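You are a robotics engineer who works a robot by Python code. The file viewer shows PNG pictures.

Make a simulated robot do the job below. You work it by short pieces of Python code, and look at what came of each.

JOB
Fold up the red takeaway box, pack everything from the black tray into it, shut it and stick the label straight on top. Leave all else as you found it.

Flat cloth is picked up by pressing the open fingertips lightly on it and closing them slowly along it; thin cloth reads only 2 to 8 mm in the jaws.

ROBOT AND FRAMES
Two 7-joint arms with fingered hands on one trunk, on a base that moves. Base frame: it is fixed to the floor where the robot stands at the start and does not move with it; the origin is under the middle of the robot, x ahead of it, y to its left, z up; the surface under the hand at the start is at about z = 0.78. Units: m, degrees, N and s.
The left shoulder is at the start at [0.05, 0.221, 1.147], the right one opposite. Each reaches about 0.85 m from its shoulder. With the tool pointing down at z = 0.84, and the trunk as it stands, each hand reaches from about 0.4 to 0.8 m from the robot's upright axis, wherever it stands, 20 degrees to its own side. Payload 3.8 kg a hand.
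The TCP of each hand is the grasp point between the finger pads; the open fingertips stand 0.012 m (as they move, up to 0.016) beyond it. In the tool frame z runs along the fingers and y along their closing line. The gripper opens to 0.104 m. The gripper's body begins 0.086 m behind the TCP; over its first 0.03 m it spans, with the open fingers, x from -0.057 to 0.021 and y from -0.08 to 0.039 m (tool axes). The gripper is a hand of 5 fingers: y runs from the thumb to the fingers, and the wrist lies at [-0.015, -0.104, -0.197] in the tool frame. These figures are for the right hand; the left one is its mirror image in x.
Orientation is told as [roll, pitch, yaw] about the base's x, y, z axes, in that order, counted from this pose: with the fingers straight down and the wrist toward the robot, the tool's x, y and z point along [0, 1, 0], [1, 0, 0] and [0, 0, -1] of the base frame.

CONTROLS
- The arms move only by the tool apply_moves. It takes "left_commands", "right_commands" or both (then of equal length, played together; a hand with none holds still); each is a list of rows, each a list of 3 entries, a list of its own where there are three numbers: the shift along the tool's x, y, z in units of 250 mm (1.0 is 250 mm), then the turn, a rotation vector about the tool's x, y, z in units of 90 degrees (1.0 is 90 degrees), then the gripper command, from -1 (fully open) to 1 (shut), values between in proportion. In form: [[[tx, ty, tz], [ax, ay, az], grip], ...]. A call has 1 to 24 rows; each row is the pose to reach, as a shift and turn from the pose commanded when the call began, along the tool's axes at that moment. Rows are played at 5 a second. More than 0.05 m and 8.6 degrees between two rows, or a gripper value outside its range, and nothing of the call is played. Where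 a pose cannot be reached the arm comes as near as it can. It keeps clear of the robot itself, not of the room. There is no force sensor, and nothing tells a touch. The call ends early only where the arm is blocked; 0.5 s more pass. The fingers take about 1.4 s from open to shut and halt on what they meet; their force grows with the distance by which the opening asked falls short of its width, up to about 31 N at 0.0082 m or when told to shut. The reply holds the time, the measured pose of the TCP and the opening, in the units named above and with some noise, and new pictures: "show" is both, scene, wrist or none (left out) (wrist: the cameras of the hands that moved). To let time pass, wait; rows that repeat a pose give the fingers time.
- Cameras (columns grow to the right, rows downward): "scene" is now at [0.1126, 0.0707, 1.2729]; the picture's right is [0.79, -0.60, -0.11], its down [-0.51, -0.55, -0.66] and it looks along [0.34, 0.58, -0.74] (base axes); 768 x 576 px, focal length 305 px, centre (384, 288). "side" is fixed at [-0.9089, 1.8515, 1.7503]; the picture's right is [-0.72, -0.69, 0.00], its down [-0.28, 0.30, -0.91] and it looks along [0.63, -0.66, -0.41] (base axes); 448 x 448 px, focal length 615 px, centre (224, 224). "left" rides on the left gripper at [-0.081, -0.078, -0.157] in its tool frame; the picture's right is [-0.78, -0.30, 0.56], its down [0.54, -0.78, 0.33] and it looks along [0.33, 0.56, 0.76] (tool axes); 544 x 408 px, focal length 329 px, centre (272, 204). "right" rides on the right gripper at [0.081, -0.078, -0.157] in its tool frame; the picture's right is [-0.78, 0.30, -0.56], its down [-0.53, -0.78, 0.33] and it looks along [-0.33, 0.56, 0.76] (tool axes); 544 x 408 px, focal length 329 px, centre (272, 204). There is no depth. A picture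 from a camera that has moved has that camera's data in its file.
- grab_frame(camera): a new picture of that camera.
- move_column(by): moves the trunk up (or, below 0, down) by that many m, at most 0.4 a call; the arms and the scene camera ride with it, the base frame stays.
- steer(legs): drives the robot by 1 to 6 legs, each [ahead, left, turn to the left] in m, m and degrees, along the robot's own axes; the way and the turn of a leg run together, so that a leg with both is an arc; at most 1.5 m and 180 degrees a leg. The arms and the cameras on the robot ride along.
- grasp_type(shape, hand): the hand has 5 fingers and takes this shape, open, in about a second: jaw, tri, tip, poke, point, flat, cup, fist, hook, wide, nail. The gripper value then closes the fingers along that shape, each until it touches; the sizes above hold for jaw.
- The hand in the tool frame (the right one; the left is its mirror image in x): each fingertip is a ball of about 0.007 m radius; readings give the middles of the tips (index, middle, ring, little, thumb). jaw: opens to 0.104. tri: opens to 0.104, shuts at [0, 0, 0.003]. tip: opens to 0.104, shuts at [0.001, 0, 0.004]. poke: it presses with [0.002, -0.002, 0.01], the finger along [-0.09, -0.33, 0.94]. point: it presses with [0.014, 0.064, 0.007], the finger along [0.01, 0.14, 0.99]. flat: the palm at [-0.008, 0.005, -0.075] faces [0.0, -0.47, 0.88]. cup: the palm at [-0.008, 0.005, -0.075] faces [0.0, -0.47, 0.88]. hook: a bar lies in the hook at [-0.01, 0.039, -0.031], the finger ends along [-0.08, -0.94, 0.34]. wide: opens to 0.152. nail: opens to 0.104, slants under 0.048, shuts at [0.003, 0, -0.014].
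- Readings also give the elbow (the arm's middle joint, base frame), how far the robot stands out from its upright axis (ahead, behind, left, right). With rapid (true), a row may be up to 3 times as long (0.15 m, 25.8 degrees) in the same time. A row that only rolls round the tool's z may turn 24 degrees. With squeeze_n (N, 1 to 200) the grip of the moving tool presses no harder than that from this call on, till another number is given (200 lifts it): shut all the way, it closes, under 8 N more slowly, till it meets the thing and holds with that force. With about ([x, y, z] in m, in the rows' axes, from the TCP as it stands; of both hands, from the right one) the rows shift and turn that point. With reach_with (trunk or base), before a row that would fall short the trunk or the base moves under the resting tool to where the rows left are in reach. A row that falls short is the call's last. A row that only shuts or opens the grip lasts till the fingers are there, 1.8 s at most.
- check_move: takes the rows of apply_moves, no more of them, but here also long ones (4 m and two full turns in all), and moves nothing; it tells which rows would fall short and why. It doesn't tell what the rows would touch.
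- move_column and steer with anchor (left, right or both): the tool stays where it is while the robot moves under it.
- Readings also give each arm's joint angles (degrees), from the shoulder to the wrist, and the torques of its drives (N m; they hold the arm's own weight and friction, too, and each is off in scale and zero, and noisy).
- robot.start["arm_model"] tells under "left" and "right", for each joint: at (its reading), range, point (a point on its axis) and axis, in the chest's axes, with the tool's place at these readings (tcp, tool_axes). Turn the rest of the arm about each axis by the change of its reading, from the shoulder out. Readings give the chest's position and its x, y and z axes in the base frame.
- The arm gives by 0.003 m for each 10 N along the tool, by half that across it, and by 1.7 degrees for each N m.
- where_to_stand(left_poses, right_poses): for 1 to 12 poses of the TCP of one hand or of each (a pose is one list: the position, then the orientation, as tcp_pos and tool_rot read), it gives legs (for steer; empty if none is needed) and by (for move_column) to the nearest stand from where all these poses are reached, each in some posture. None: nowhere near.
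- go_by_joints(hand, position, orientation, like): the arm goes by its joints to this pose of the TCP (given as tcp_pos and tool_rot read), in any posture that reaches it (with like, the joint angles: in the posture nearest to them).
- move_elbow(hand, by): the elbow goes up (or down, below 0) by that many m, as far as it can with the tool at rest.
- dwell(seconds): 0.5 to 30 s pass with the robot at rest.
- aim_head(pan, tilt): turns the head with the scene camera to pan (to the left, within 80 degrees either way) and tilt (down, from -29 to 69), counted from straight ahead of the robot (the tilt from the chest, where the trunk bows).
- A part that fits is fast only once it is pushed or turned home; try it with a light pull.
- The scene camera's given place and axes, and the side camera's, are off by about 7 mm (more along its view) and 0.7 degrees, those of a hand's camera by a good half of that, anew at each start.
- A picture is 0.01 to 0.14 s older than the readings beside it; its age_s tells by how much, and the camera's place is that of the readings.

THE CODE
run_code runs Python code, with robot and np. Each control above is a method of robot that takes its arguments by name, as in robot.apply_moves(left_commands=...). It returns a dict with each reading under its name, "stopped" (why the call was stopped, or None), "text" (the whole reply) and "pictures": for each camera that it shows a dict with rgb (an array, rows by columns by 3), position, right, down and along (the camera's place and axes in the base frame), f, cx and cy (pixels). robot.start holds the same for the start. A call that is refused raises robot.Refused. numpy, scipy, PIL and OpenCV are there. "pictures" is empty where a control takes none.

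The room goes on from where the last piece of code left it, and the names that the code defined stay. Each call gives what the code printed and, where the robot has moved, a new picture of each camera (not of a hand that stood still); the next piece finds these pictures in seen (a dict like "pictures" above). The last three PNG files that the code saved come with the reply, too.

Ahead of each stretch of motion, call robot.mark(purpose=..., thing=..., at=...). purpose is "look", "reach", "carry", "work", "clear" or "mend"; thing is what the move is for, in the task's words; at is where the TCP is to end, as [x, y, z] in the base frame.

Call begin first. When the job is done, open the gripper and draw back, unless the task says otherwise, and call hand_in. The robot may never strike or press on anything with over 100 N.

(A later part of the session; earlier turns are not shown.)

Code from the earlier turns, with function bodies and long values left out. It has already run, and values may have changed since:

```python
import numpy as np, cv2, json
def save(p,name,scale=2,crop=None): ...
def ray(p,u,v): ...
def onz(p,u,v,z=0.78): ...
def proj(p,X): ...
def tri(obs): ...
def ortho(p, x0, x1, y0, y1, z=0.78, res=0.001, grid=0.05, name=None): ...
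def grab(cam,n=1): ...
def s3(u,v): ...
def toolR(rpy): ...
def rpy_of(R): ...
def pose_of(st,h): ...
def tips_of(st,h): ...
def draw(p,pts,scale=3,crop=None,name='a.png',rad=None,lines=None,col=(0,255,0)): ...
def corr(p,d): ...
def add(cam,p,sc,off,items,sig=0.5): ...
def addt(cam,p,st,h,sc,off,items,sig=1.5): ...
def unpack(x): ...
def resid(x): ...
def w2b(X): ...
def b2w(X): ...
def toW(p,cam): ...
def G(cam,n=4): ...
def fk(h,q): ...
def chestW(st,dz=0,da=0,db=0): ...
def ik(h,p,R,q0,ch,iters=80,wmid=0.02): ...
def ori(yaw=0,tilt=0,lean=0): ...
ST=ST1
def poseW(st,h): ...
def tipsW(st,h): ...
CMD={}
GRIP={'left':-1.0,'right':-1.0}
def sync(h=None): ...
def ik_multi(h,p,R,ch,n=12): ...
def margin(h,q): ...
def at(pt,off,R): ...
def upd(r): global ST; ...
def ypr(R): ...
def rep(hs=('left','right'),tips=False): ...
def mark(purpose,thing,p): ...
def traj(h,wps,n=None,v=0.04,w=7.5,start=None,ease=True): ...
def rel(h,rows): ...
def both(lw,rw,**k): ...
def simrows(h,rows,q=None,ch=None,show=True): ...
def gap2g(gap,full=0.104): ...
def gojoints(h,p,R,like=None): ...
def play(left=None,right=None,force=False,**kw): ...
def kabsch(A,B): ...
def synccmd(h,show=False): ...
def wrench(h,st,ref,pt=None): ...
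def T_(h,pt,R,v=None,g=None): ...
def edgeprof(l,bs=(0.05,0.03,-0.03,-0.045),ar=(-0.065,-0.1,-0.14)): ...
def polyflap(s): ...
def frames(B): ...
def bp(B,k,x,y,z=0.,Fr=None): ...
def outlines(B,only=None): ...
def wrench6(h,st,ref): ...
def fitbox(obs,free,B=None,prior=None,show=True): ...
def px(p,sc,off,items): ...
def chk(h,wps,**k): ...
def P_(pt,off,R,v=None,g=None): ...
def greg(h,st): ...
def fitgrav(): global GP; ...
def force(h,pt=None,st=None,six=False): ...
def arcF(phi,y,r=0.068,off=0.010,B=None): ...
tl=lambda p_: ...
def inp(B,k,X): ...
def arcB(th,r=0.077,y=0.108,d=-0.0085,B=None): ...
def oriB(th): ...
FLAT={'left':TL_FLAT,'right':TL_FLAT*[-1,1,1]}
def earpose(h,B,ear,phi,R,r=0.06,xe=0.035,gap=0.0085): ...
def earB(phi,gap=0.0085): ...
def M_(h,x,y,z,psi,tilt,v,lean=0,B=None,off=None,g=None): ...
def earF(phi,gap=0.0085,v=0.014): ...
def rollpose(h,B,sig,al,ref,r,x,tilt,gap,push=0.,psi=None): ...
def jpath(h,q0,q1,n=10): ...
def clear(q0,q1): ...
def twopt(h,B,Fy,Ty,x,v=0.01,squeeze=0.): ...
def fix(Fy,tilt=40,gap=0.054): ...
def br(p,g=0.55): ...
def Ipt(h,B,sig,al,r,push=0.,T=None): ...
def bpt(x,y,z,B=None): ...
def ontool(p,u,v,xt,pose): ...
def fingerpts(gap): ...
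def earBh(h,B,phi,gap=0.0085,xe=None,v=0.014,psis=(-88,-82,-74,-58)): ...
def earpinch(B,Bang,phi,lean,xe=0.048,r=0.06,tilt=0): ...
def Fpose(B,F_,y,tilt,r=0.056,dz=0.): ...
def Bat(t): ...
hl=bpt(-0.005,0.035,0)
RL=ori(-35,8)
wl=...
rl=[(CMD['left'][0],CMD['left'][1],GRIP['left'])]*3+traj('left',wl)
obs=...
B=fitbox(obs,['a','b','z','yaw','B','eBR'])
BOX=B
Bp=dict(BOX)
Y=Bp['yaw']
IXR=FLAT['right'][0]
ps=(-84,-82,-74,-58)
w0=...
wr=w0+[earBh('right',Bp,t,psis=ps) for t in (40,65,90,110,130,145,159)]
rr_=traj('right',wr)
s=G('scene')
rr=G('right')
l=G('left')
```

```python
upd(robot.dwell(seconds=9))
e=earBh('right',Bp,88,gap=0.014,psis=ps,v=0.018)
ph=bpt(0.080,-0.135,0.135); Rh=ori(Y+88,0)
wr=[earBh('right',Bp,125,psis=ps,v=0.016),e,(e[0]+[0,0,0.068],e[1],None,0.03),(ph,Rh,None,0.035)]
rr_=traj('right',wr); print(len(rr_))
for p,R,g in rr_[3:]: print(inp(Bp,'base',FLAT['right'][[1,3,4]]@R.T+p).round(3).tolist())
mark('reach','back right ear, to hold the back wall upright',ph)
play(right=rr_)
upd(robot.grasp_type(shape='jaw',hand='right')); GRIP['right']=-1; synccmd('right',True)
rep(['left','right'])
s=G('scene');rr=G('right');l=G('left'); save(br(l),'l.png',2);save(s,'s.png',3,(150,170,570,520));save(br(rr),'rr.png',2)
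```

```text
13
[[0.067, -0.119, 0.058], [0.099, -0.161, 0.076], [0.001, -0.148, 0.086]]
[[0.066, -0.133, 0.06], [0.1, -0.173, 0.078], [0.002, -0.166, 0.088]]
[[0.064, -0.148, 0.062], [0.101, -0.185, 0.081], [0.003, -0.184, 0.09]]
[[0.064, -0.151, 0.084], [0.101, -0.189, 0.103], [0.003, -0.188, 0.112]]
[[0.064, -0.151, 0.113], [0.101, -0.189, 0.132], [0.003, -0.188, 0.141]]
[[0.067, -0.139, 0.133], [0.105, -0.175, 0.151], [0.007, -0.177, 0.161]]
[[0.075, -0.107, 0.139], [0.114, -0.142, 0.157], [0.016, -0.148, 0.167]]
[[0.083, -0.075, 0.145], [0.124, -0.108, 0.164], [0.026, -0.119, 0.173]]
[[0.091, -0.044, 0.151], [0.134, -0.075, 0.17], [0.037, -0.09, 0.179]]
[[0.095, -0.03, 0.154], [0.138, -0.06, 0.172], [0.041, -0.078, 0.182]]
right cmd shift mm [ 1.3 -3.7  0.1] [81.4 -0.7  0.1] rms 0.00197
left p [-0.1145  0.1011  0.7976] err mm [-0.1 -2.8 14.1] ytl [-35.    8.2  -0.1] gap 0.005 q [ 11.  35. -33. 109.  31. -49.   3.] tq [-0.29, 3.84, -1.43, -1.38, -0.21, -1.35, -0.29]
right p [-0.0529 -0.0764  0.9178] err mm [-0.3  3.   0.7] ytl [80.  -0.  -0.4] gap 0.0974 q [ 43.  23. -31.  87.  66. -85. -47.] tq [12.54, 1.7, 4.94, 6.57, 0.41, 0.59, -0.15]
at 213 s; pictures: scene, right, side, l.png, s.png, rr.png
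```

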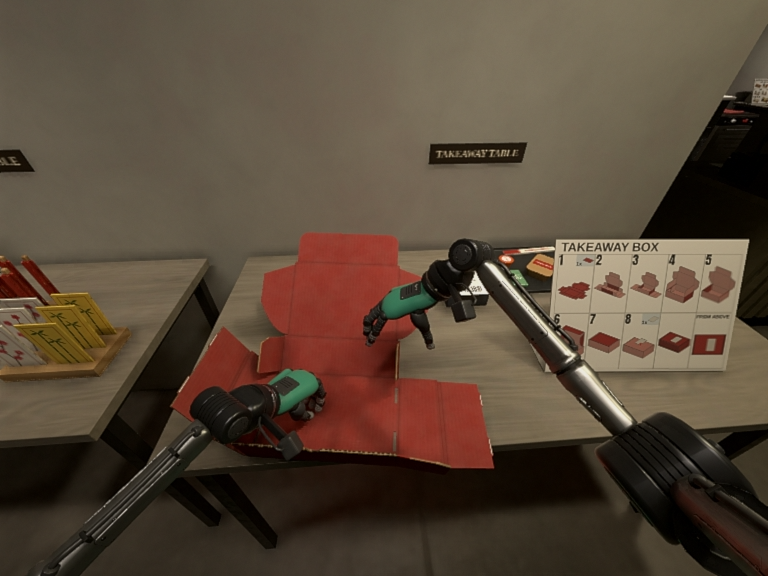

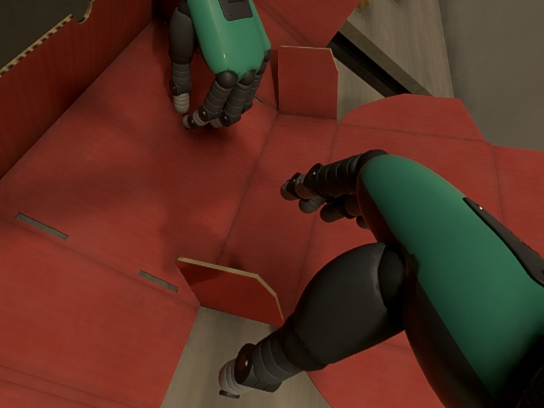

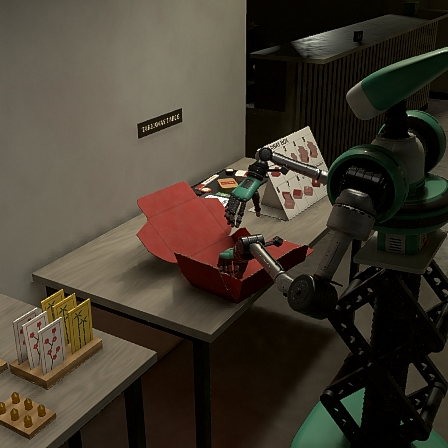

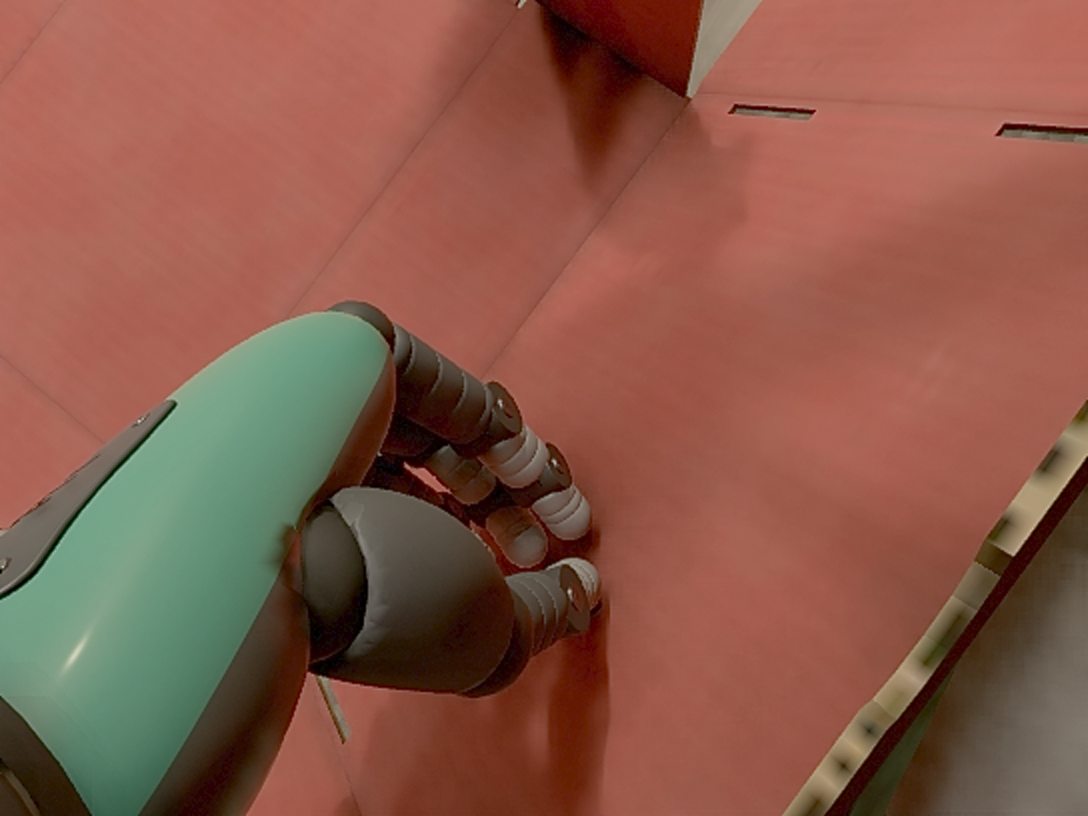

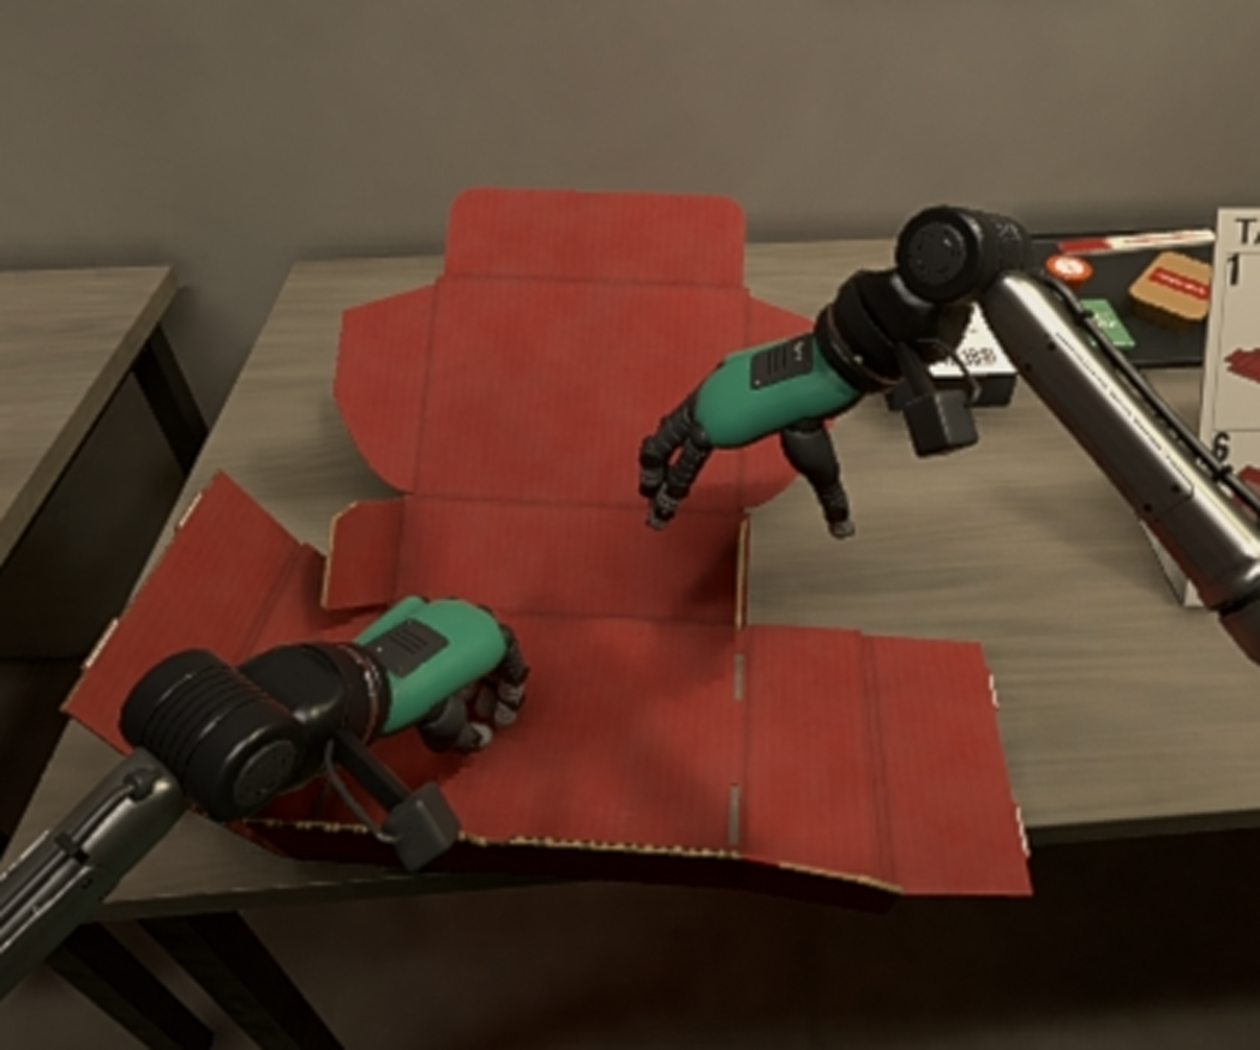

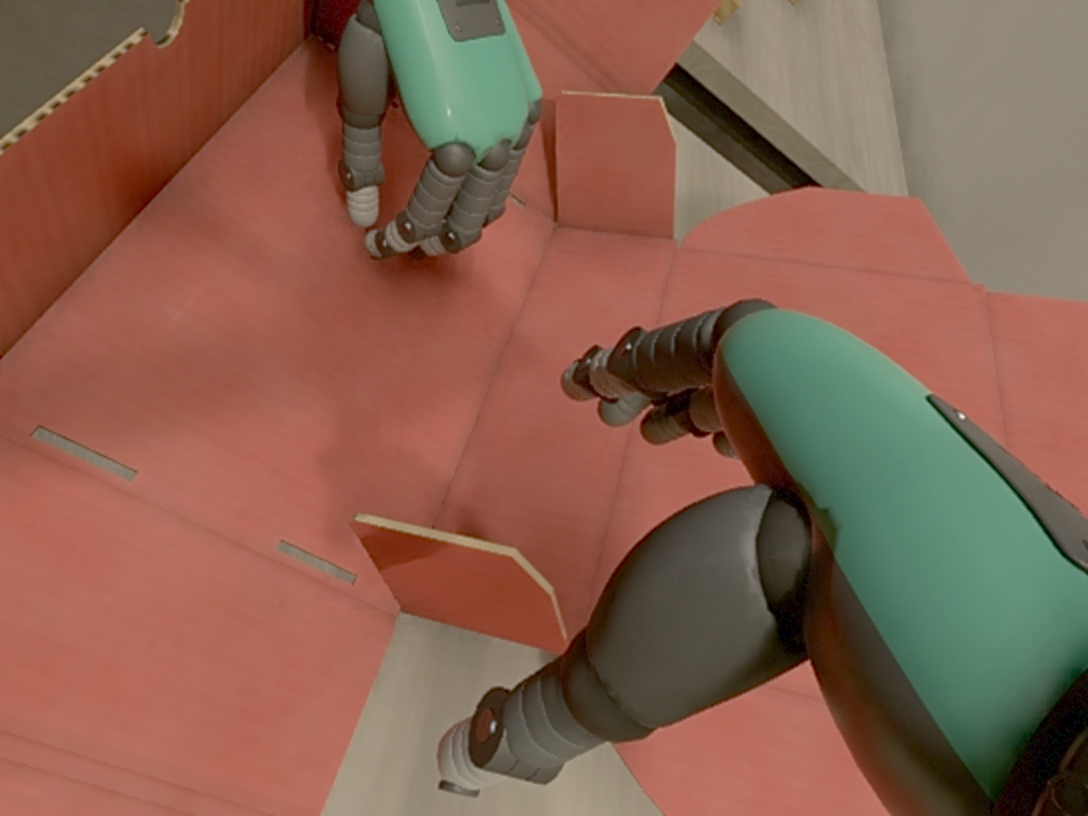

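```python
CMD['right']=(ph,Rh)
obs=px(rr,2,(0,0),[('base',-.049,-.1314,85,453),('base',.049,-.1314,317,562),('eBR',.0656,-.087,516,551),('eBR',.006,-.087,358,516),('eBR',.0768,-.0624,553,592),('base',.0939,.1364,556,225),('lid',.002,.127,678,246),('eBL',.0656,.087,660,97),('fL',.1465,.073,920,198)])
obs+=px(s,3,(150,170),[('IL',.0853,.0807,220,470),('IR',.0853,-.0807,980,644),('IR',-.0853,-.0807,1032,895),('fL',.1465,.073,343,312)])
BOX['eBR']=90
B=fitbox(obs,['a','b','z','yaw','B','eBR','eBL']); BOX=B
Bp=dict(BOX); Bp.update(roll=0,pitch=0,z=0.782); Y=Bp['yaw']
for ln in (15,-15): print(ln,(ori(Y+90,0,ln)@[-0.015,-0.104,-0.197]).round(3))
```

```text
{'a': -0.1146, 'b': 0.0701, 'z': 0.7815, 'yaw': -7.6301, 'B': 40.5003, 'eBR': 94.4544, 'eBL': 80.4561} res 1.5 
15 [ 0.051 -0.112  0.186]
-15 [-0.05  -0.098  0.194]
at 213 s; pictures: none, as the robot has not moved
```

```python
def earpinch2(B,Bang,phi,xe=0.045,r=0.062,l0=20,B0=40.5):
    B2=dict(B);B2.update(B=Bang,eBR=phi); p,Re=frames(B2)['eBR']
    B3=dict(B);B3.update(B=B0,eBR=90); _,Re0=frames(B3)['eBR']
    R=Re@Re0.T@ori(B['yaw']+90,0,l0); return (bp(B2,'eBR',xe,-r)-R@[0,0,0.003],R)
p1,R1=earpinch2(Bp,40.5,94); print(ypr(R1))
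rr_=traj('right',[(p1-R1@[0,0,0.03],R1,gap2g(0.04),0.025),(p1,R1,gap2g(0.022),0.015)])+[(p1,R1,1.0)]
mark('reach','back right ear, to hold the back wall upright',p1)
ok=play(right=rr_)
rep(['right'],True); print(force('right'))
wr=[earpinch2(Bp,t,ph_)+(1.0,0.01) for t,ph_ in[(52,95),(64,96),(75,97),(84,98)]]
rr_=traj('right',wr,w=5); print(len(rr_)); simrows('right',rr_)
mark('work','pull the back wall upright by its ear',rr_[-1][0])
if ok: play(right=rr_)
rep(['left','right']); print(force('right'),force('left'))
s=G('scene');rr=G('right');l=G('left');sd=G('side'); save(br(l),'l.png',2);save(s,'s.png',3,(150,170,570,520));save(br(rr),'rr.png',2)
```

```text
[78.7 -3.2 19.9]
right p [-0.0445 -0.0705  0.8613] err mm [1.2 0.3 0.2] ytl [78.3 -3.4 19.3] gap 0.0 q [ 53.  12. -33.  53.  70. -91. -53.] tq [14.11, 0.49, 3.45, 6.64, 0.65, 0.13, -0.08]
   tips tool [[0.0075, 0.0055, 0.0037], [-0.0116, 0.0059, 0.0039], [-0.0279, 0.0047, 0.0014], [-0.0429, 0.004, -0.0117], [-0.0004, -0.0074, 0.0024]] 
   tips W [[-0.0516, -0.0637, 0.86], [-0.0339, -0.0669, 0.8535], [-0.0183, -0.0713, 0.8505], [-0.0002, -0.075, 0.8579], [-0.0462, -0.0779, 0.8593]]
[ 0.6 -0.3  0.8]
10
right 10 rows worst [0.    0.002] margin 26 q [ 30.  38. -49. 109.  40. -54. -31.] elbow [-0.41 -0.38  1.01]
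left p [-0.1144  0.1009  0.7971] err mm [ 0.  -2.9 13.6] ytl [-34.9   8.2   0. ] gap 0.0071 q [ 11.  34. -33. 109.  31. -49.   3.] tq [-0.09, 4.02, -1.32, -1.36, -0.34, -1.28, -0.34]
right p [-0.0972 -0.0584  0.8362] err mm [0.1 1.  0.3] ytl [ 75.1  -0.7 -24. ] gap 0.0 q [ 21.  30. -37. 109.  37. -60. -40.] tq [7.06, 4.11, 4.94, 6.56, -0.23, 0.48, 0.11]
[0.7 2.  0.8] [-3.9  2.2 22.4]
at 218 s; pictures: scene, right, left, side, l.png, s.png, rr.png
```

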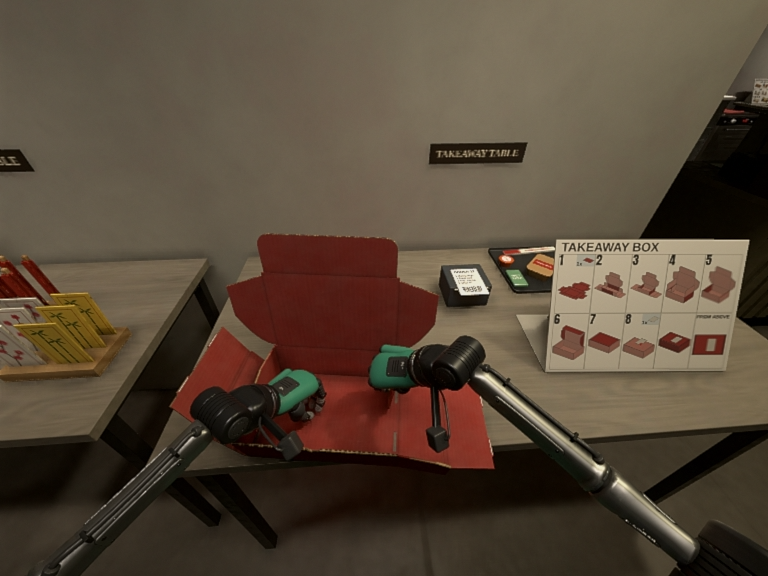

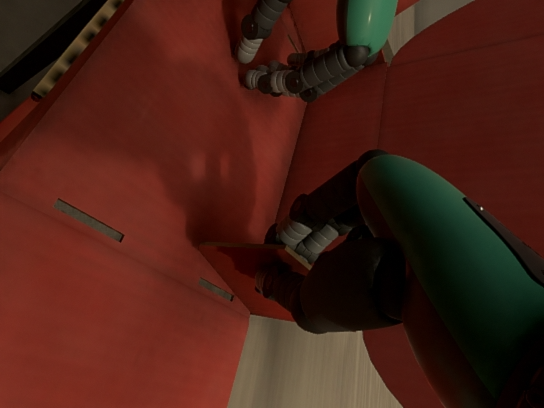

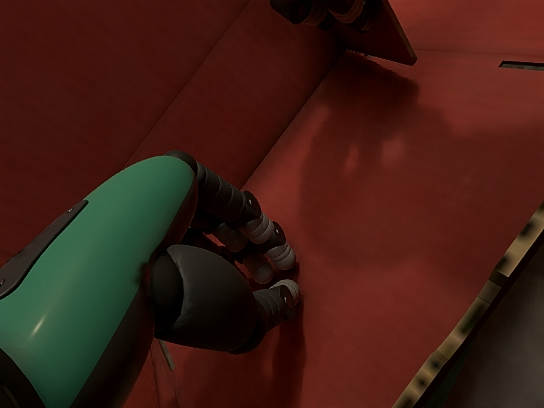

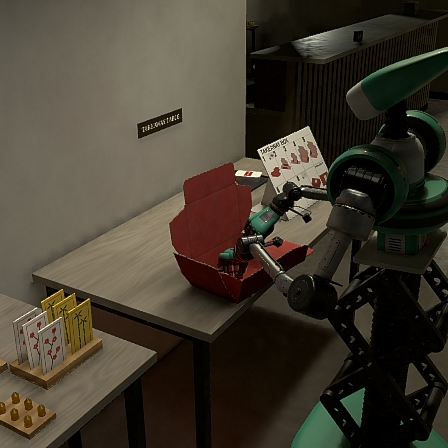

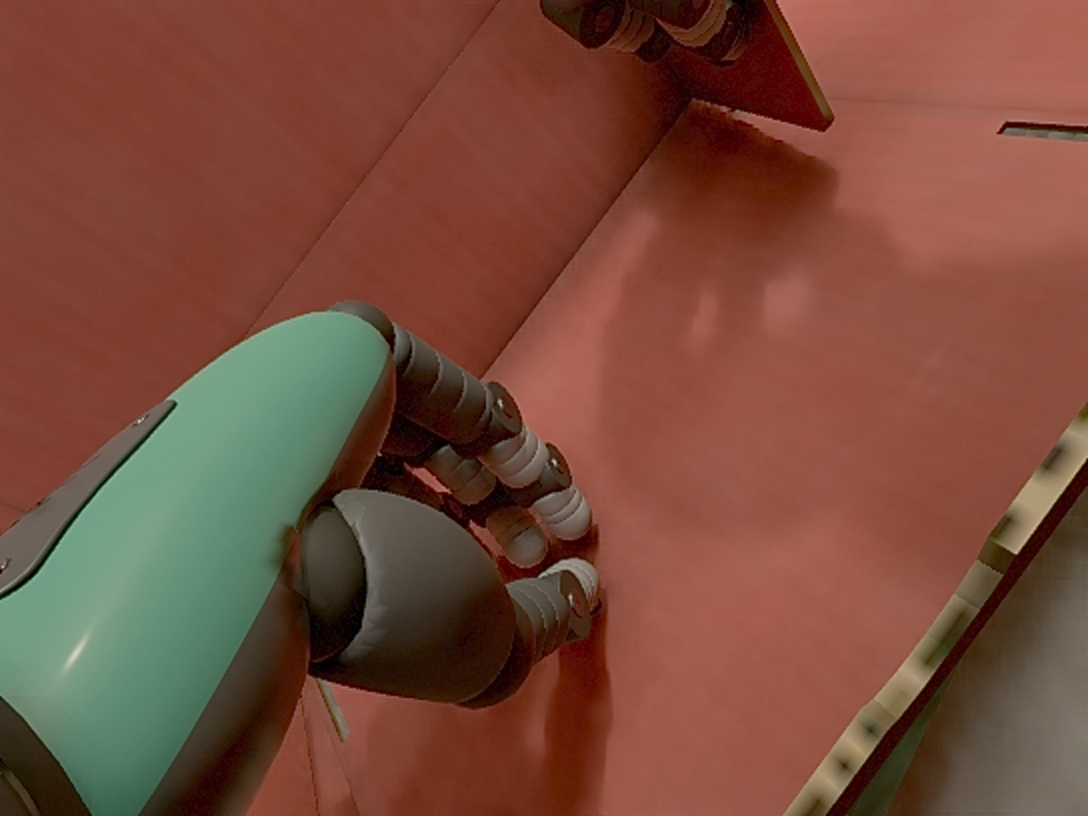

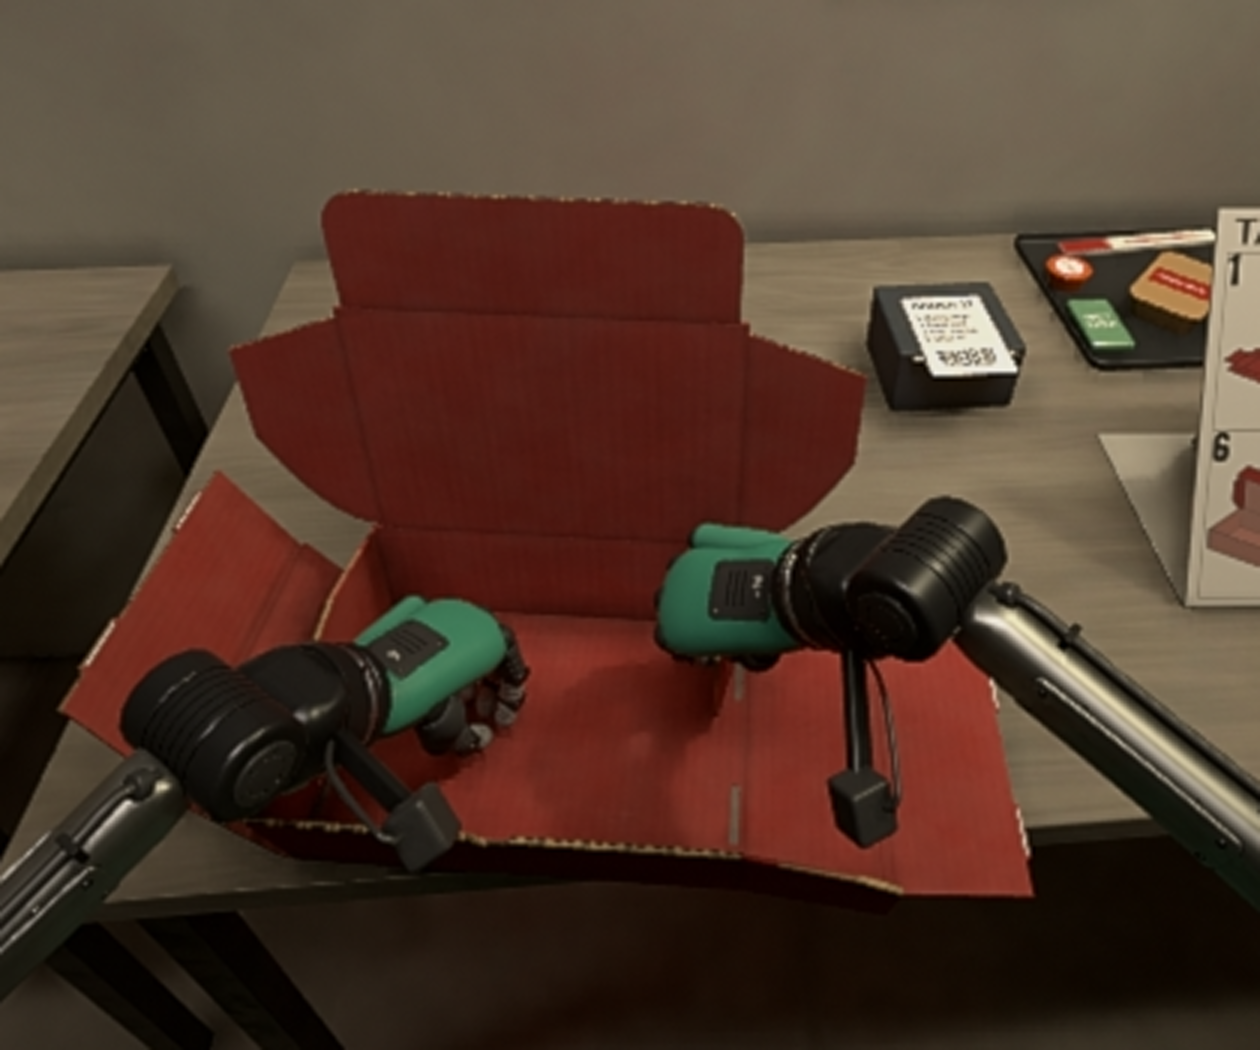

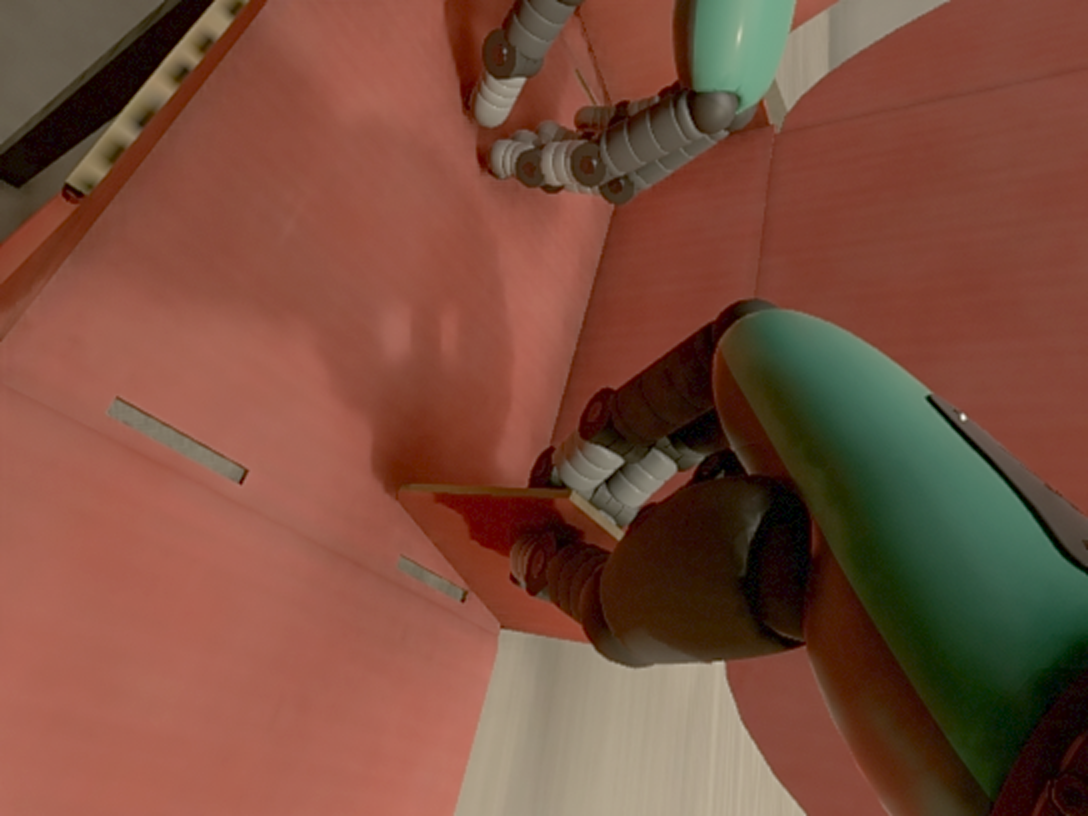

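```python
w1=earpinch2(Bp,91,98)
wr=[w1+(1.0,0.004),(w1[0]+[0,0,-0.009],w1[1],1.0,0.003)]
rr_=traj('right',wr,w=4); print(len(rr_))
mark('work','pull the back wall upright by its ear',rr_[-1][0])
play(right=rr_)
rep(['left','right']); print(force('right'),force('left'))
s=G('scene');rr=G('right');l=G('left');sd=G('side'); save(br(sd),'sd.png',5,(130,130,340,330));save(s,'s.png',3,(150,170,570,520));save(br(rr),'rr.png',2)
```

```text
7
left p [-0.113   0.1024  0.7979] err mm [ 1.4 -1.5 14.4] ytl [-34.9   8.4   0. ] gap 0.0018 q [ 11.  34. -33. 109.  31. -49.   3.] tq [-0.25, 3.93, -1.47, -1.42, -0.21, -1.71, -0.3]
right p [-0.1015 -0.0557  0.8269] err mm [1.8 3.  7.4] ytl [ 74.    0.8 -31.6] gap 0.0 q [ 16.  31. -38. 112.  28. -52. -39.] tq [1.86, 6.07, 2.24, 1.6, -0.23, -1.21, 0.18]
[ 0.1  3.3 12.6] [-1.2  1.  21.3]
at 220 s; pictures: scene, right, left, side, sd.png, s.png, rr.png
```

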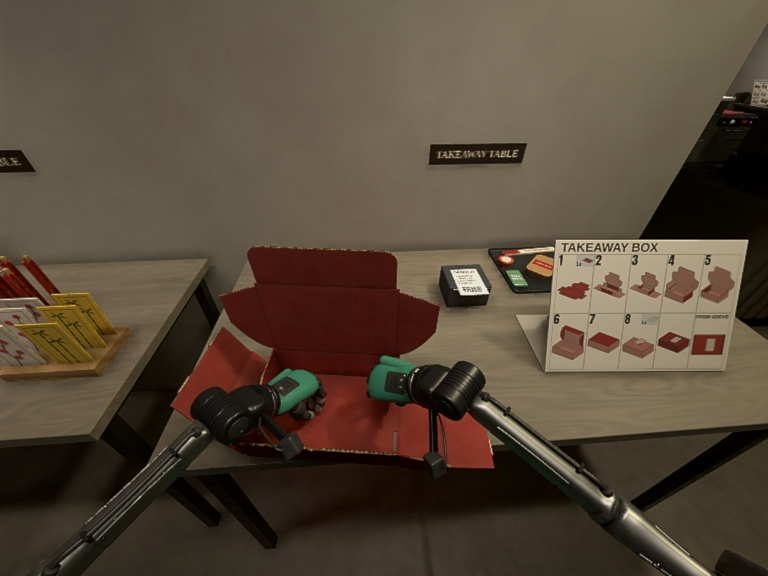

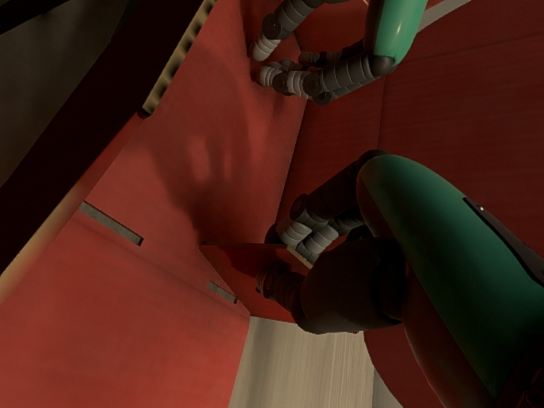

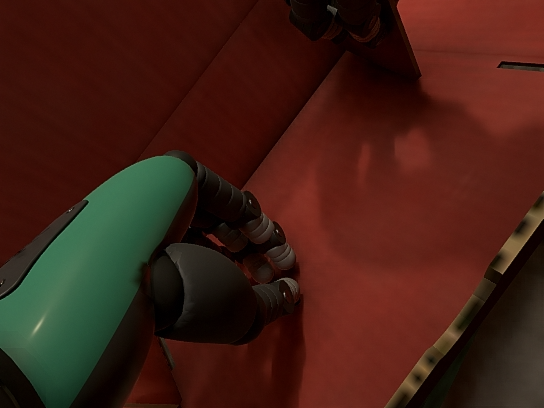

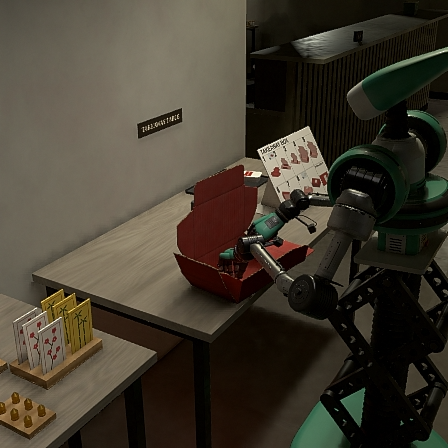

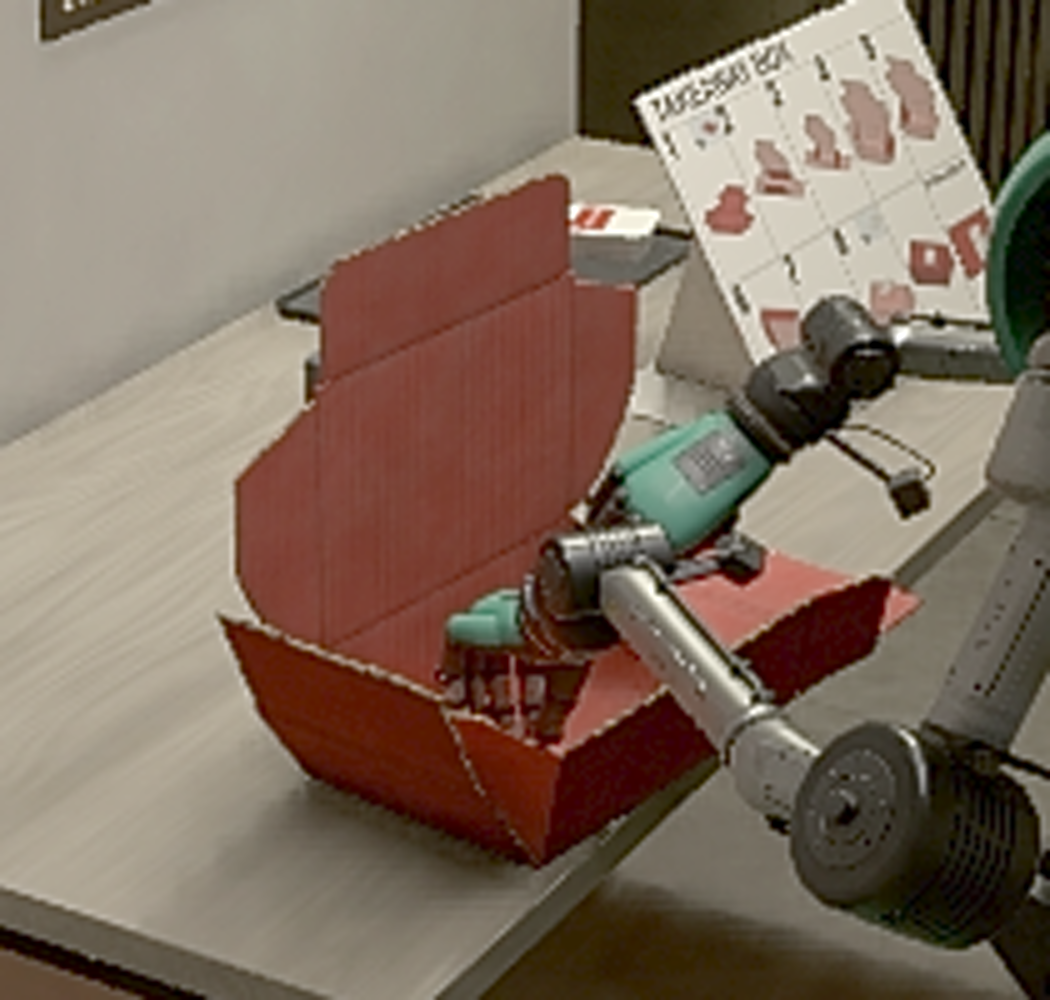

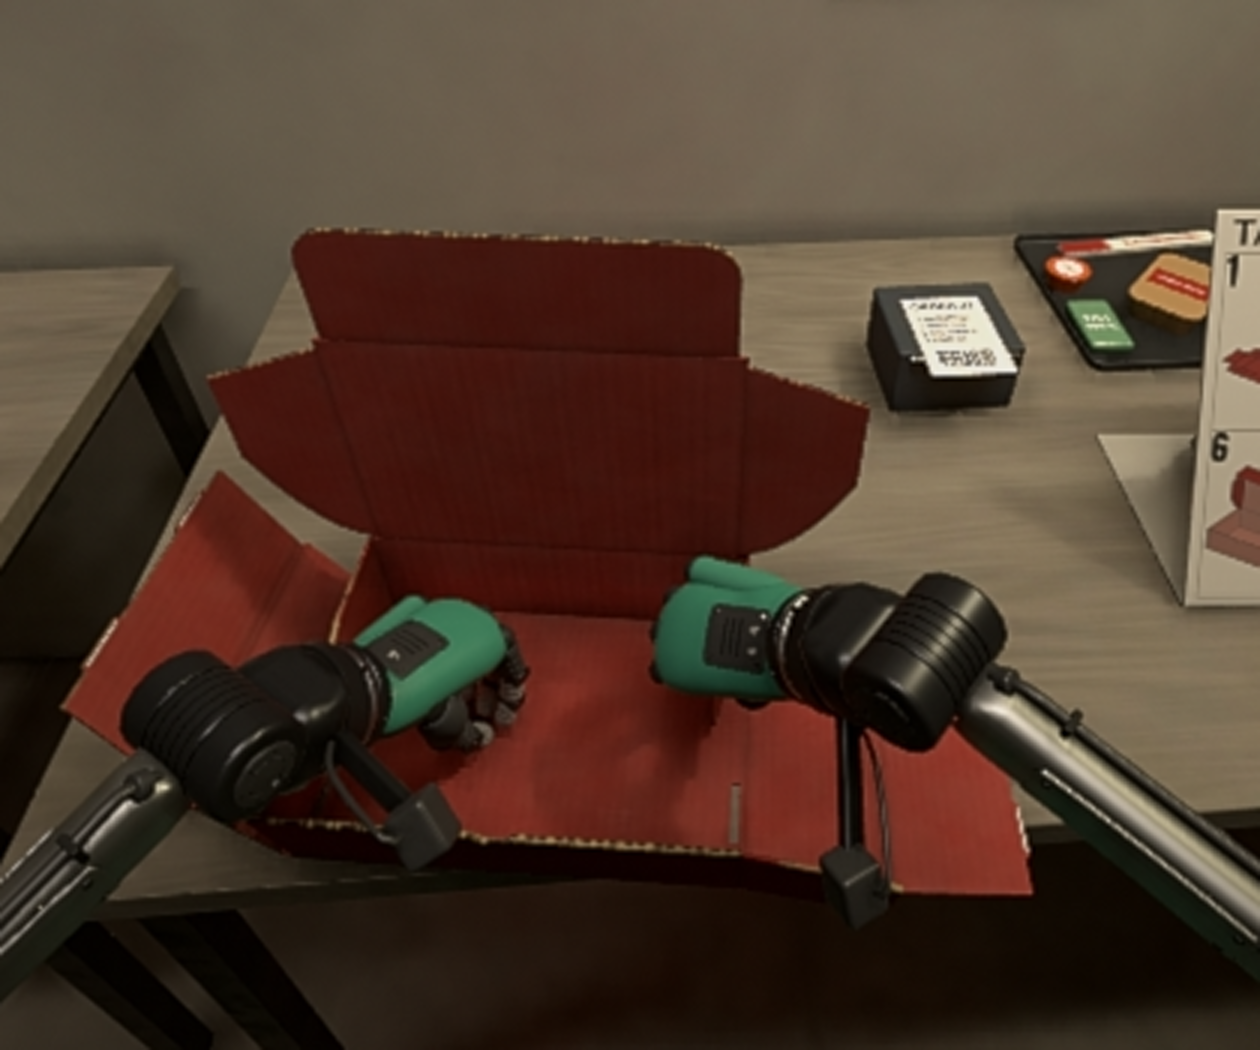

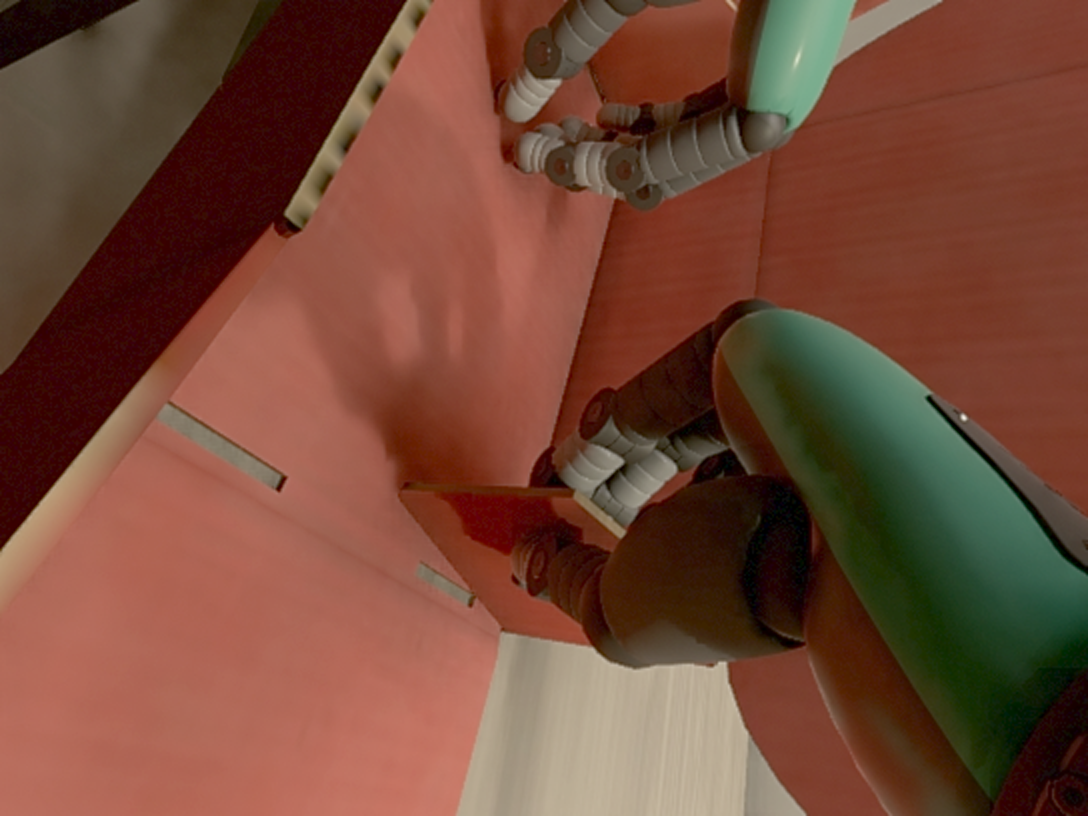

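```python
obs=px(s,3,(150,170),[('IL',.0853,.0807,220,471),('IL',-.0853,.0807,62,709),('IR',-.0853,-.0807,1032,894),('fL',.1465,.073,209,379),('fR',.1465,-.073,869,408),('lid',.181,.125,314,339),('lid',.181,-.125,748,359),('lid',.002,.127,373,536),('F',-.082,.135,247,821),('base',-.049,-.1314,735,813)])
obs+=px(sd,5,(130,130),[('fL',.1465,.073,237,481),('fR',.1465,-.073,637,288),('IL',.0853,.0807,219,615),('IL',-.0853,.0807,447,711),('base',-.092,.138,541,866),('IR',-.0853,-.0807,921,601)])
obs+=px(rr,2,(0,0),[('base',.049,-.1314,446,585),('base',.0939,-.1364,502,631),('eBR',.0656,-.087,577,492),('F',-.082,-.135,290,228)])
BOX.update(B=91,eBR=98)
B=fitbox(obs,['a','b','z','yaw','B','lid','eBR','F','SL','IL','fL']); BOX=B
for k in [('fL',.075,.073),('fL',.03,.05),('lid',.085,.127),('B',.083,.135)]: print(k,inp(B,'base',bp(B,*k)).round(4))
```

```text
{'a': -0.1136, 'b': 0.069, 'z': 0.7812, 'yaw': -8.063, 'B': 91.828, 'lid': -0.781, 'eBR': 103.9436, 'F': 80.553, 'SL': 48.705, 'IL': 16.8394, 'fL': 0.9614} res 1.8 
('fL', 0.075, 0.073) [0.0868 0.2    0.1579]
('fL', 0.03, 0.05) [0.088  0.177  0.1129]
('lid', 0.085, 0.127) [0.0878 0.127  0.1679]
('B', 0.083, 0.135) [0.0894 0.135  0.083 ]
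at 220 s; pictures: none, as the robot has not moved
```

```python
Bp=dict(BOX); Bp.update(roll=0,pitch=0,z=0.7815); Y=Bp['yaw']
def Ipt(h,B,sig,al,r,push=0.,T=None):
    sd_='L' if h=='left' else 'R'; sy=1 if h=='left' else -1
    T=np.interp(al,[0,100,180],[0,20,90]) if T is None else T
    B2=dict(B); B2['S'+sd_]=sig; B2['T'+sd_]=T; B2['I'+sd_]=al-T
    X=inp(B,'base',bp(B2,'I'+sd_,0,sy*r,-0.0085+push)); return np.array([sy*X[1],X[2]])
def tipat(h,B,Fy,x,psi,tilt,gap,v):
    sy=1 if h=='left' else -1; R=ori(B['yaw']-sy*psi,tilt)
    return (bp(B,'base',x,sy*Fy[0],Fy[1])-R@[0,gap/2+0.007,0.004],R,gap2g(gap),v)
p0,R0=CMD['left']
wl=[(p0+[0,0,0.016],R0,0.9,0.005),(bpt(-0.008,0.045,0.11),ori(-42,10),0.9,0.03),(bpt(-0.012,0.13,0.19),ori(-58,14),gap2g(0.02),0.035),
    tipat('left',Bp,(0.232,0.19),-0.012,66,20,0.04,0.035),tipat('left',Bp,Ipt('left',Bp,50,12,0.066,-0.004),-0.008,74,26,0.05,0.025)]
wl2=[tipat('left',Bp,Ipt('left',Bp,sg,al,0.067),-0.004,psi,ti,0.054,0.016) for sg,al,psi,ti in[(60,14,77,29),(75,16,83,33),(87,20,89,36)]]
rl=traj('left',wl); rl2=traj('left',wl2,start=rl[-1]); print(len(rl),len(rl2)); o=simrows('left',rl+rl2); print([q.round(0).tolist() for q,p in o[::3]])
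for p,R,g in rl[4:]:
    gp=(1-g)/2*0.104; print(inp(Bp,'base',np.array([[0,gp/2+0.007,0.004],[0,-gp/2-0.008,0.003],[0.058,0.04,-0.06]])@R.T+p).round(3).tolist())
print(robot.check_move(left_commands=rel('left',rl))['text'].split('\n')[0])
```

```text
18 9
left 27 rows worst [0.    0.005] margin 17 q [ 40.  39. -24.  61. 117. -98. -93.] elbow [-0.38  0.4   1.05]
[[11.0, 34.0, -34.0, 107.0, 31.0, -48.0, 2.0], [12.0, 36.0, -33.0, 110.0, 32.0, -50.0, 3.0], [18.0, 44.0, -30.0, 119.0, 47.0, -56.0, -1.0], [21.0, 57.0, -20.0, 114.0, 83.0, -57.0, -28.0], [20.0, 59.0, -11.0, 96.0, 108.0, -71.0, -62.0], [28.0, 52.0, -13.0, 73.0, 112.0, -87.0, -84.0], [33.0, 47.0, -17.0, 62.0, 112.0, -92.0, -93.0], [35.0, 44.0, -19.0, 63.0, 115.0, -94.0, -92.0], [38.0, 41.0, -22.0, 63.0, 116.0, -97.0, -92.0]]
[[0.002, 0.033, 0.05], [-0.015, 0.043, 0.048], [0.049, 0.074, 0.117]]
[[0.001, 0.036, 0.078], [-0.016, 0.047, 0.076], [0.049, 0.075, 0.146]]
[[0.0, 0.039, 0.107], [-0.016, 0.05, 0.104], [0.048, 0.077, 0.175]]
[[0.0, 0.061, 0.13], [-0.018, 0.076, 0.127], [0.049, 0.097, 0.199]]
[[0.0, 0.083, 0.154], [-0.02, 0.102, 0.149], [0.049, 0.117, 0.222]]
[[-0.0, 0.105, 0.178], [-0.022, 0.129, 0.171], [0.048, 0.138, 0.245]]
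[[-0.002, 0.131, 0.19], [-0.024, 0.16, 0.182], [0.047, 0.163, 0.257]]
[[-0.004, 0.161, 0.19], [-0.027, 0.196, 0.179], [0.044, 0.193, 0.257]]
[[-0.007, 0.192, 0.19], [-0.03, 0.232, 0.176], [0.041, 0.224, 0.256]]
[[-0.011, 0.222, 0.19], [-0.032, 0.268, 0.173], [0.038, 0.254, 0.255]]
[[-0.011, 0.233, 0.175], [-0.031, 0.283, 0.155], [0.038, 0.266, 0.239]]
[[-0.01, 0.235, 0.153], [-0.029, 0.287, 0.13], [0.04, 0.269, 0.216]]
[[-0.008, 0.237, 0.131], [-0.026, 0.292, 0.105], [0.041, 0.272, 0.193]]
[[-0.008, 0.238, 0.122], [-0.024, 0.294, 0.094], [0.042, 0.274, 0.183]]
every row is in reach
at 220 s; pictures: scene, side
```

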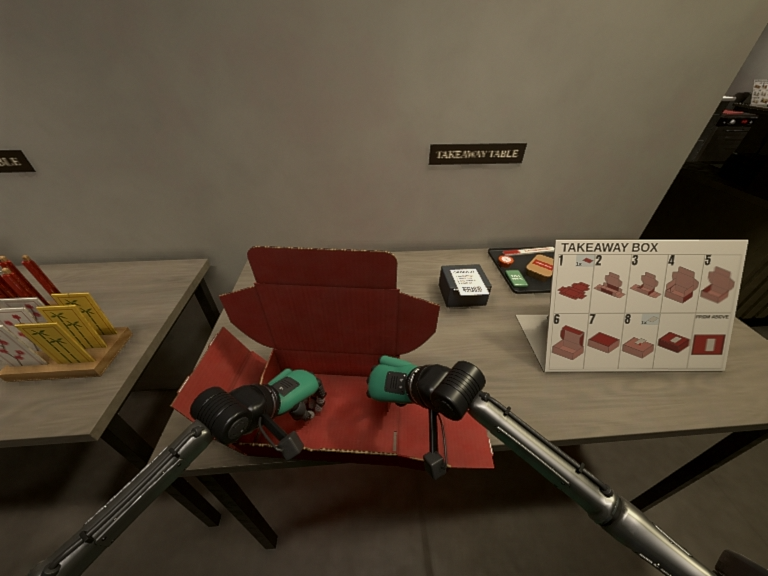

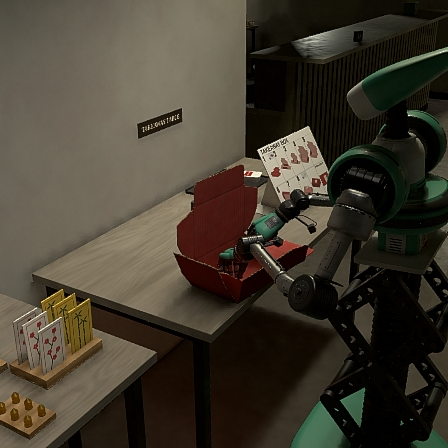

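```python
wl[3]=tipat('left',Bp,(0.240,0.19),-0.012,66,20,0.04,0.035); wl[4]=tipat('left',Bp,(0.241,0.128),-0.008,74,26,0.05,0.025)
rl=traj('left',wl); rl2=traj('left',wl2,start=rl[-1])
HOLD_R=(CMD['right'][0].copy(),CMD['right'][1].copy())
we=earpinch2(Bp,87,98); ease_=traj('right',[we+(1.0,0.003)],ease=False)
rr_=[HOLD_R+(1.0,)]*(len(rl)-len(ease_))+ease_
mark('reach','left side wall of the box',rl[-1][0])
ok=play(left=rl,right=rr_)
if ok:
    mark('work','fold up the left side wall of the box',rl2[-1][0]); play(left=rl2)
rep(['left','right']); print(force('right'),force('left'))
s=G('scene');rr=G('right');l=G('left');sd=G('side'); save(br(l),'l.png',2);save(s,'s.png',3,(150,170,570,520));save(br(rr),'rr.png',2)
```

```text
left p [-0.0966  0.2281  0.9215] err mm [-1.1 -0.6  0.3] ytl [-97.2  36.2  -0.1] gap 0.0526 q [  37.   35.  -17.   62.  112. -101.  -92.] tq [12.44, 5.68, 4.08, 4.99, 1.23, -0.01, -0.06]
right p [-0.0994 -0.0595  0.8308] err mm [ 0.5  0.8 -1.5] ytl [ 73.9  -0.7 -26.8] gap 0.0 q [ 18.  31. -38. 111.  32. -57. -39.] tq [7.04, 2.02, 3.8, 6.97, 0.13, 0.85, -0.16]
[-0.8 -1.1  2.1] [ 0.2 -0.1 -0.1]
at 227 s; pictures: scene, right, left, side, l.png, s.png, rr.png
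```

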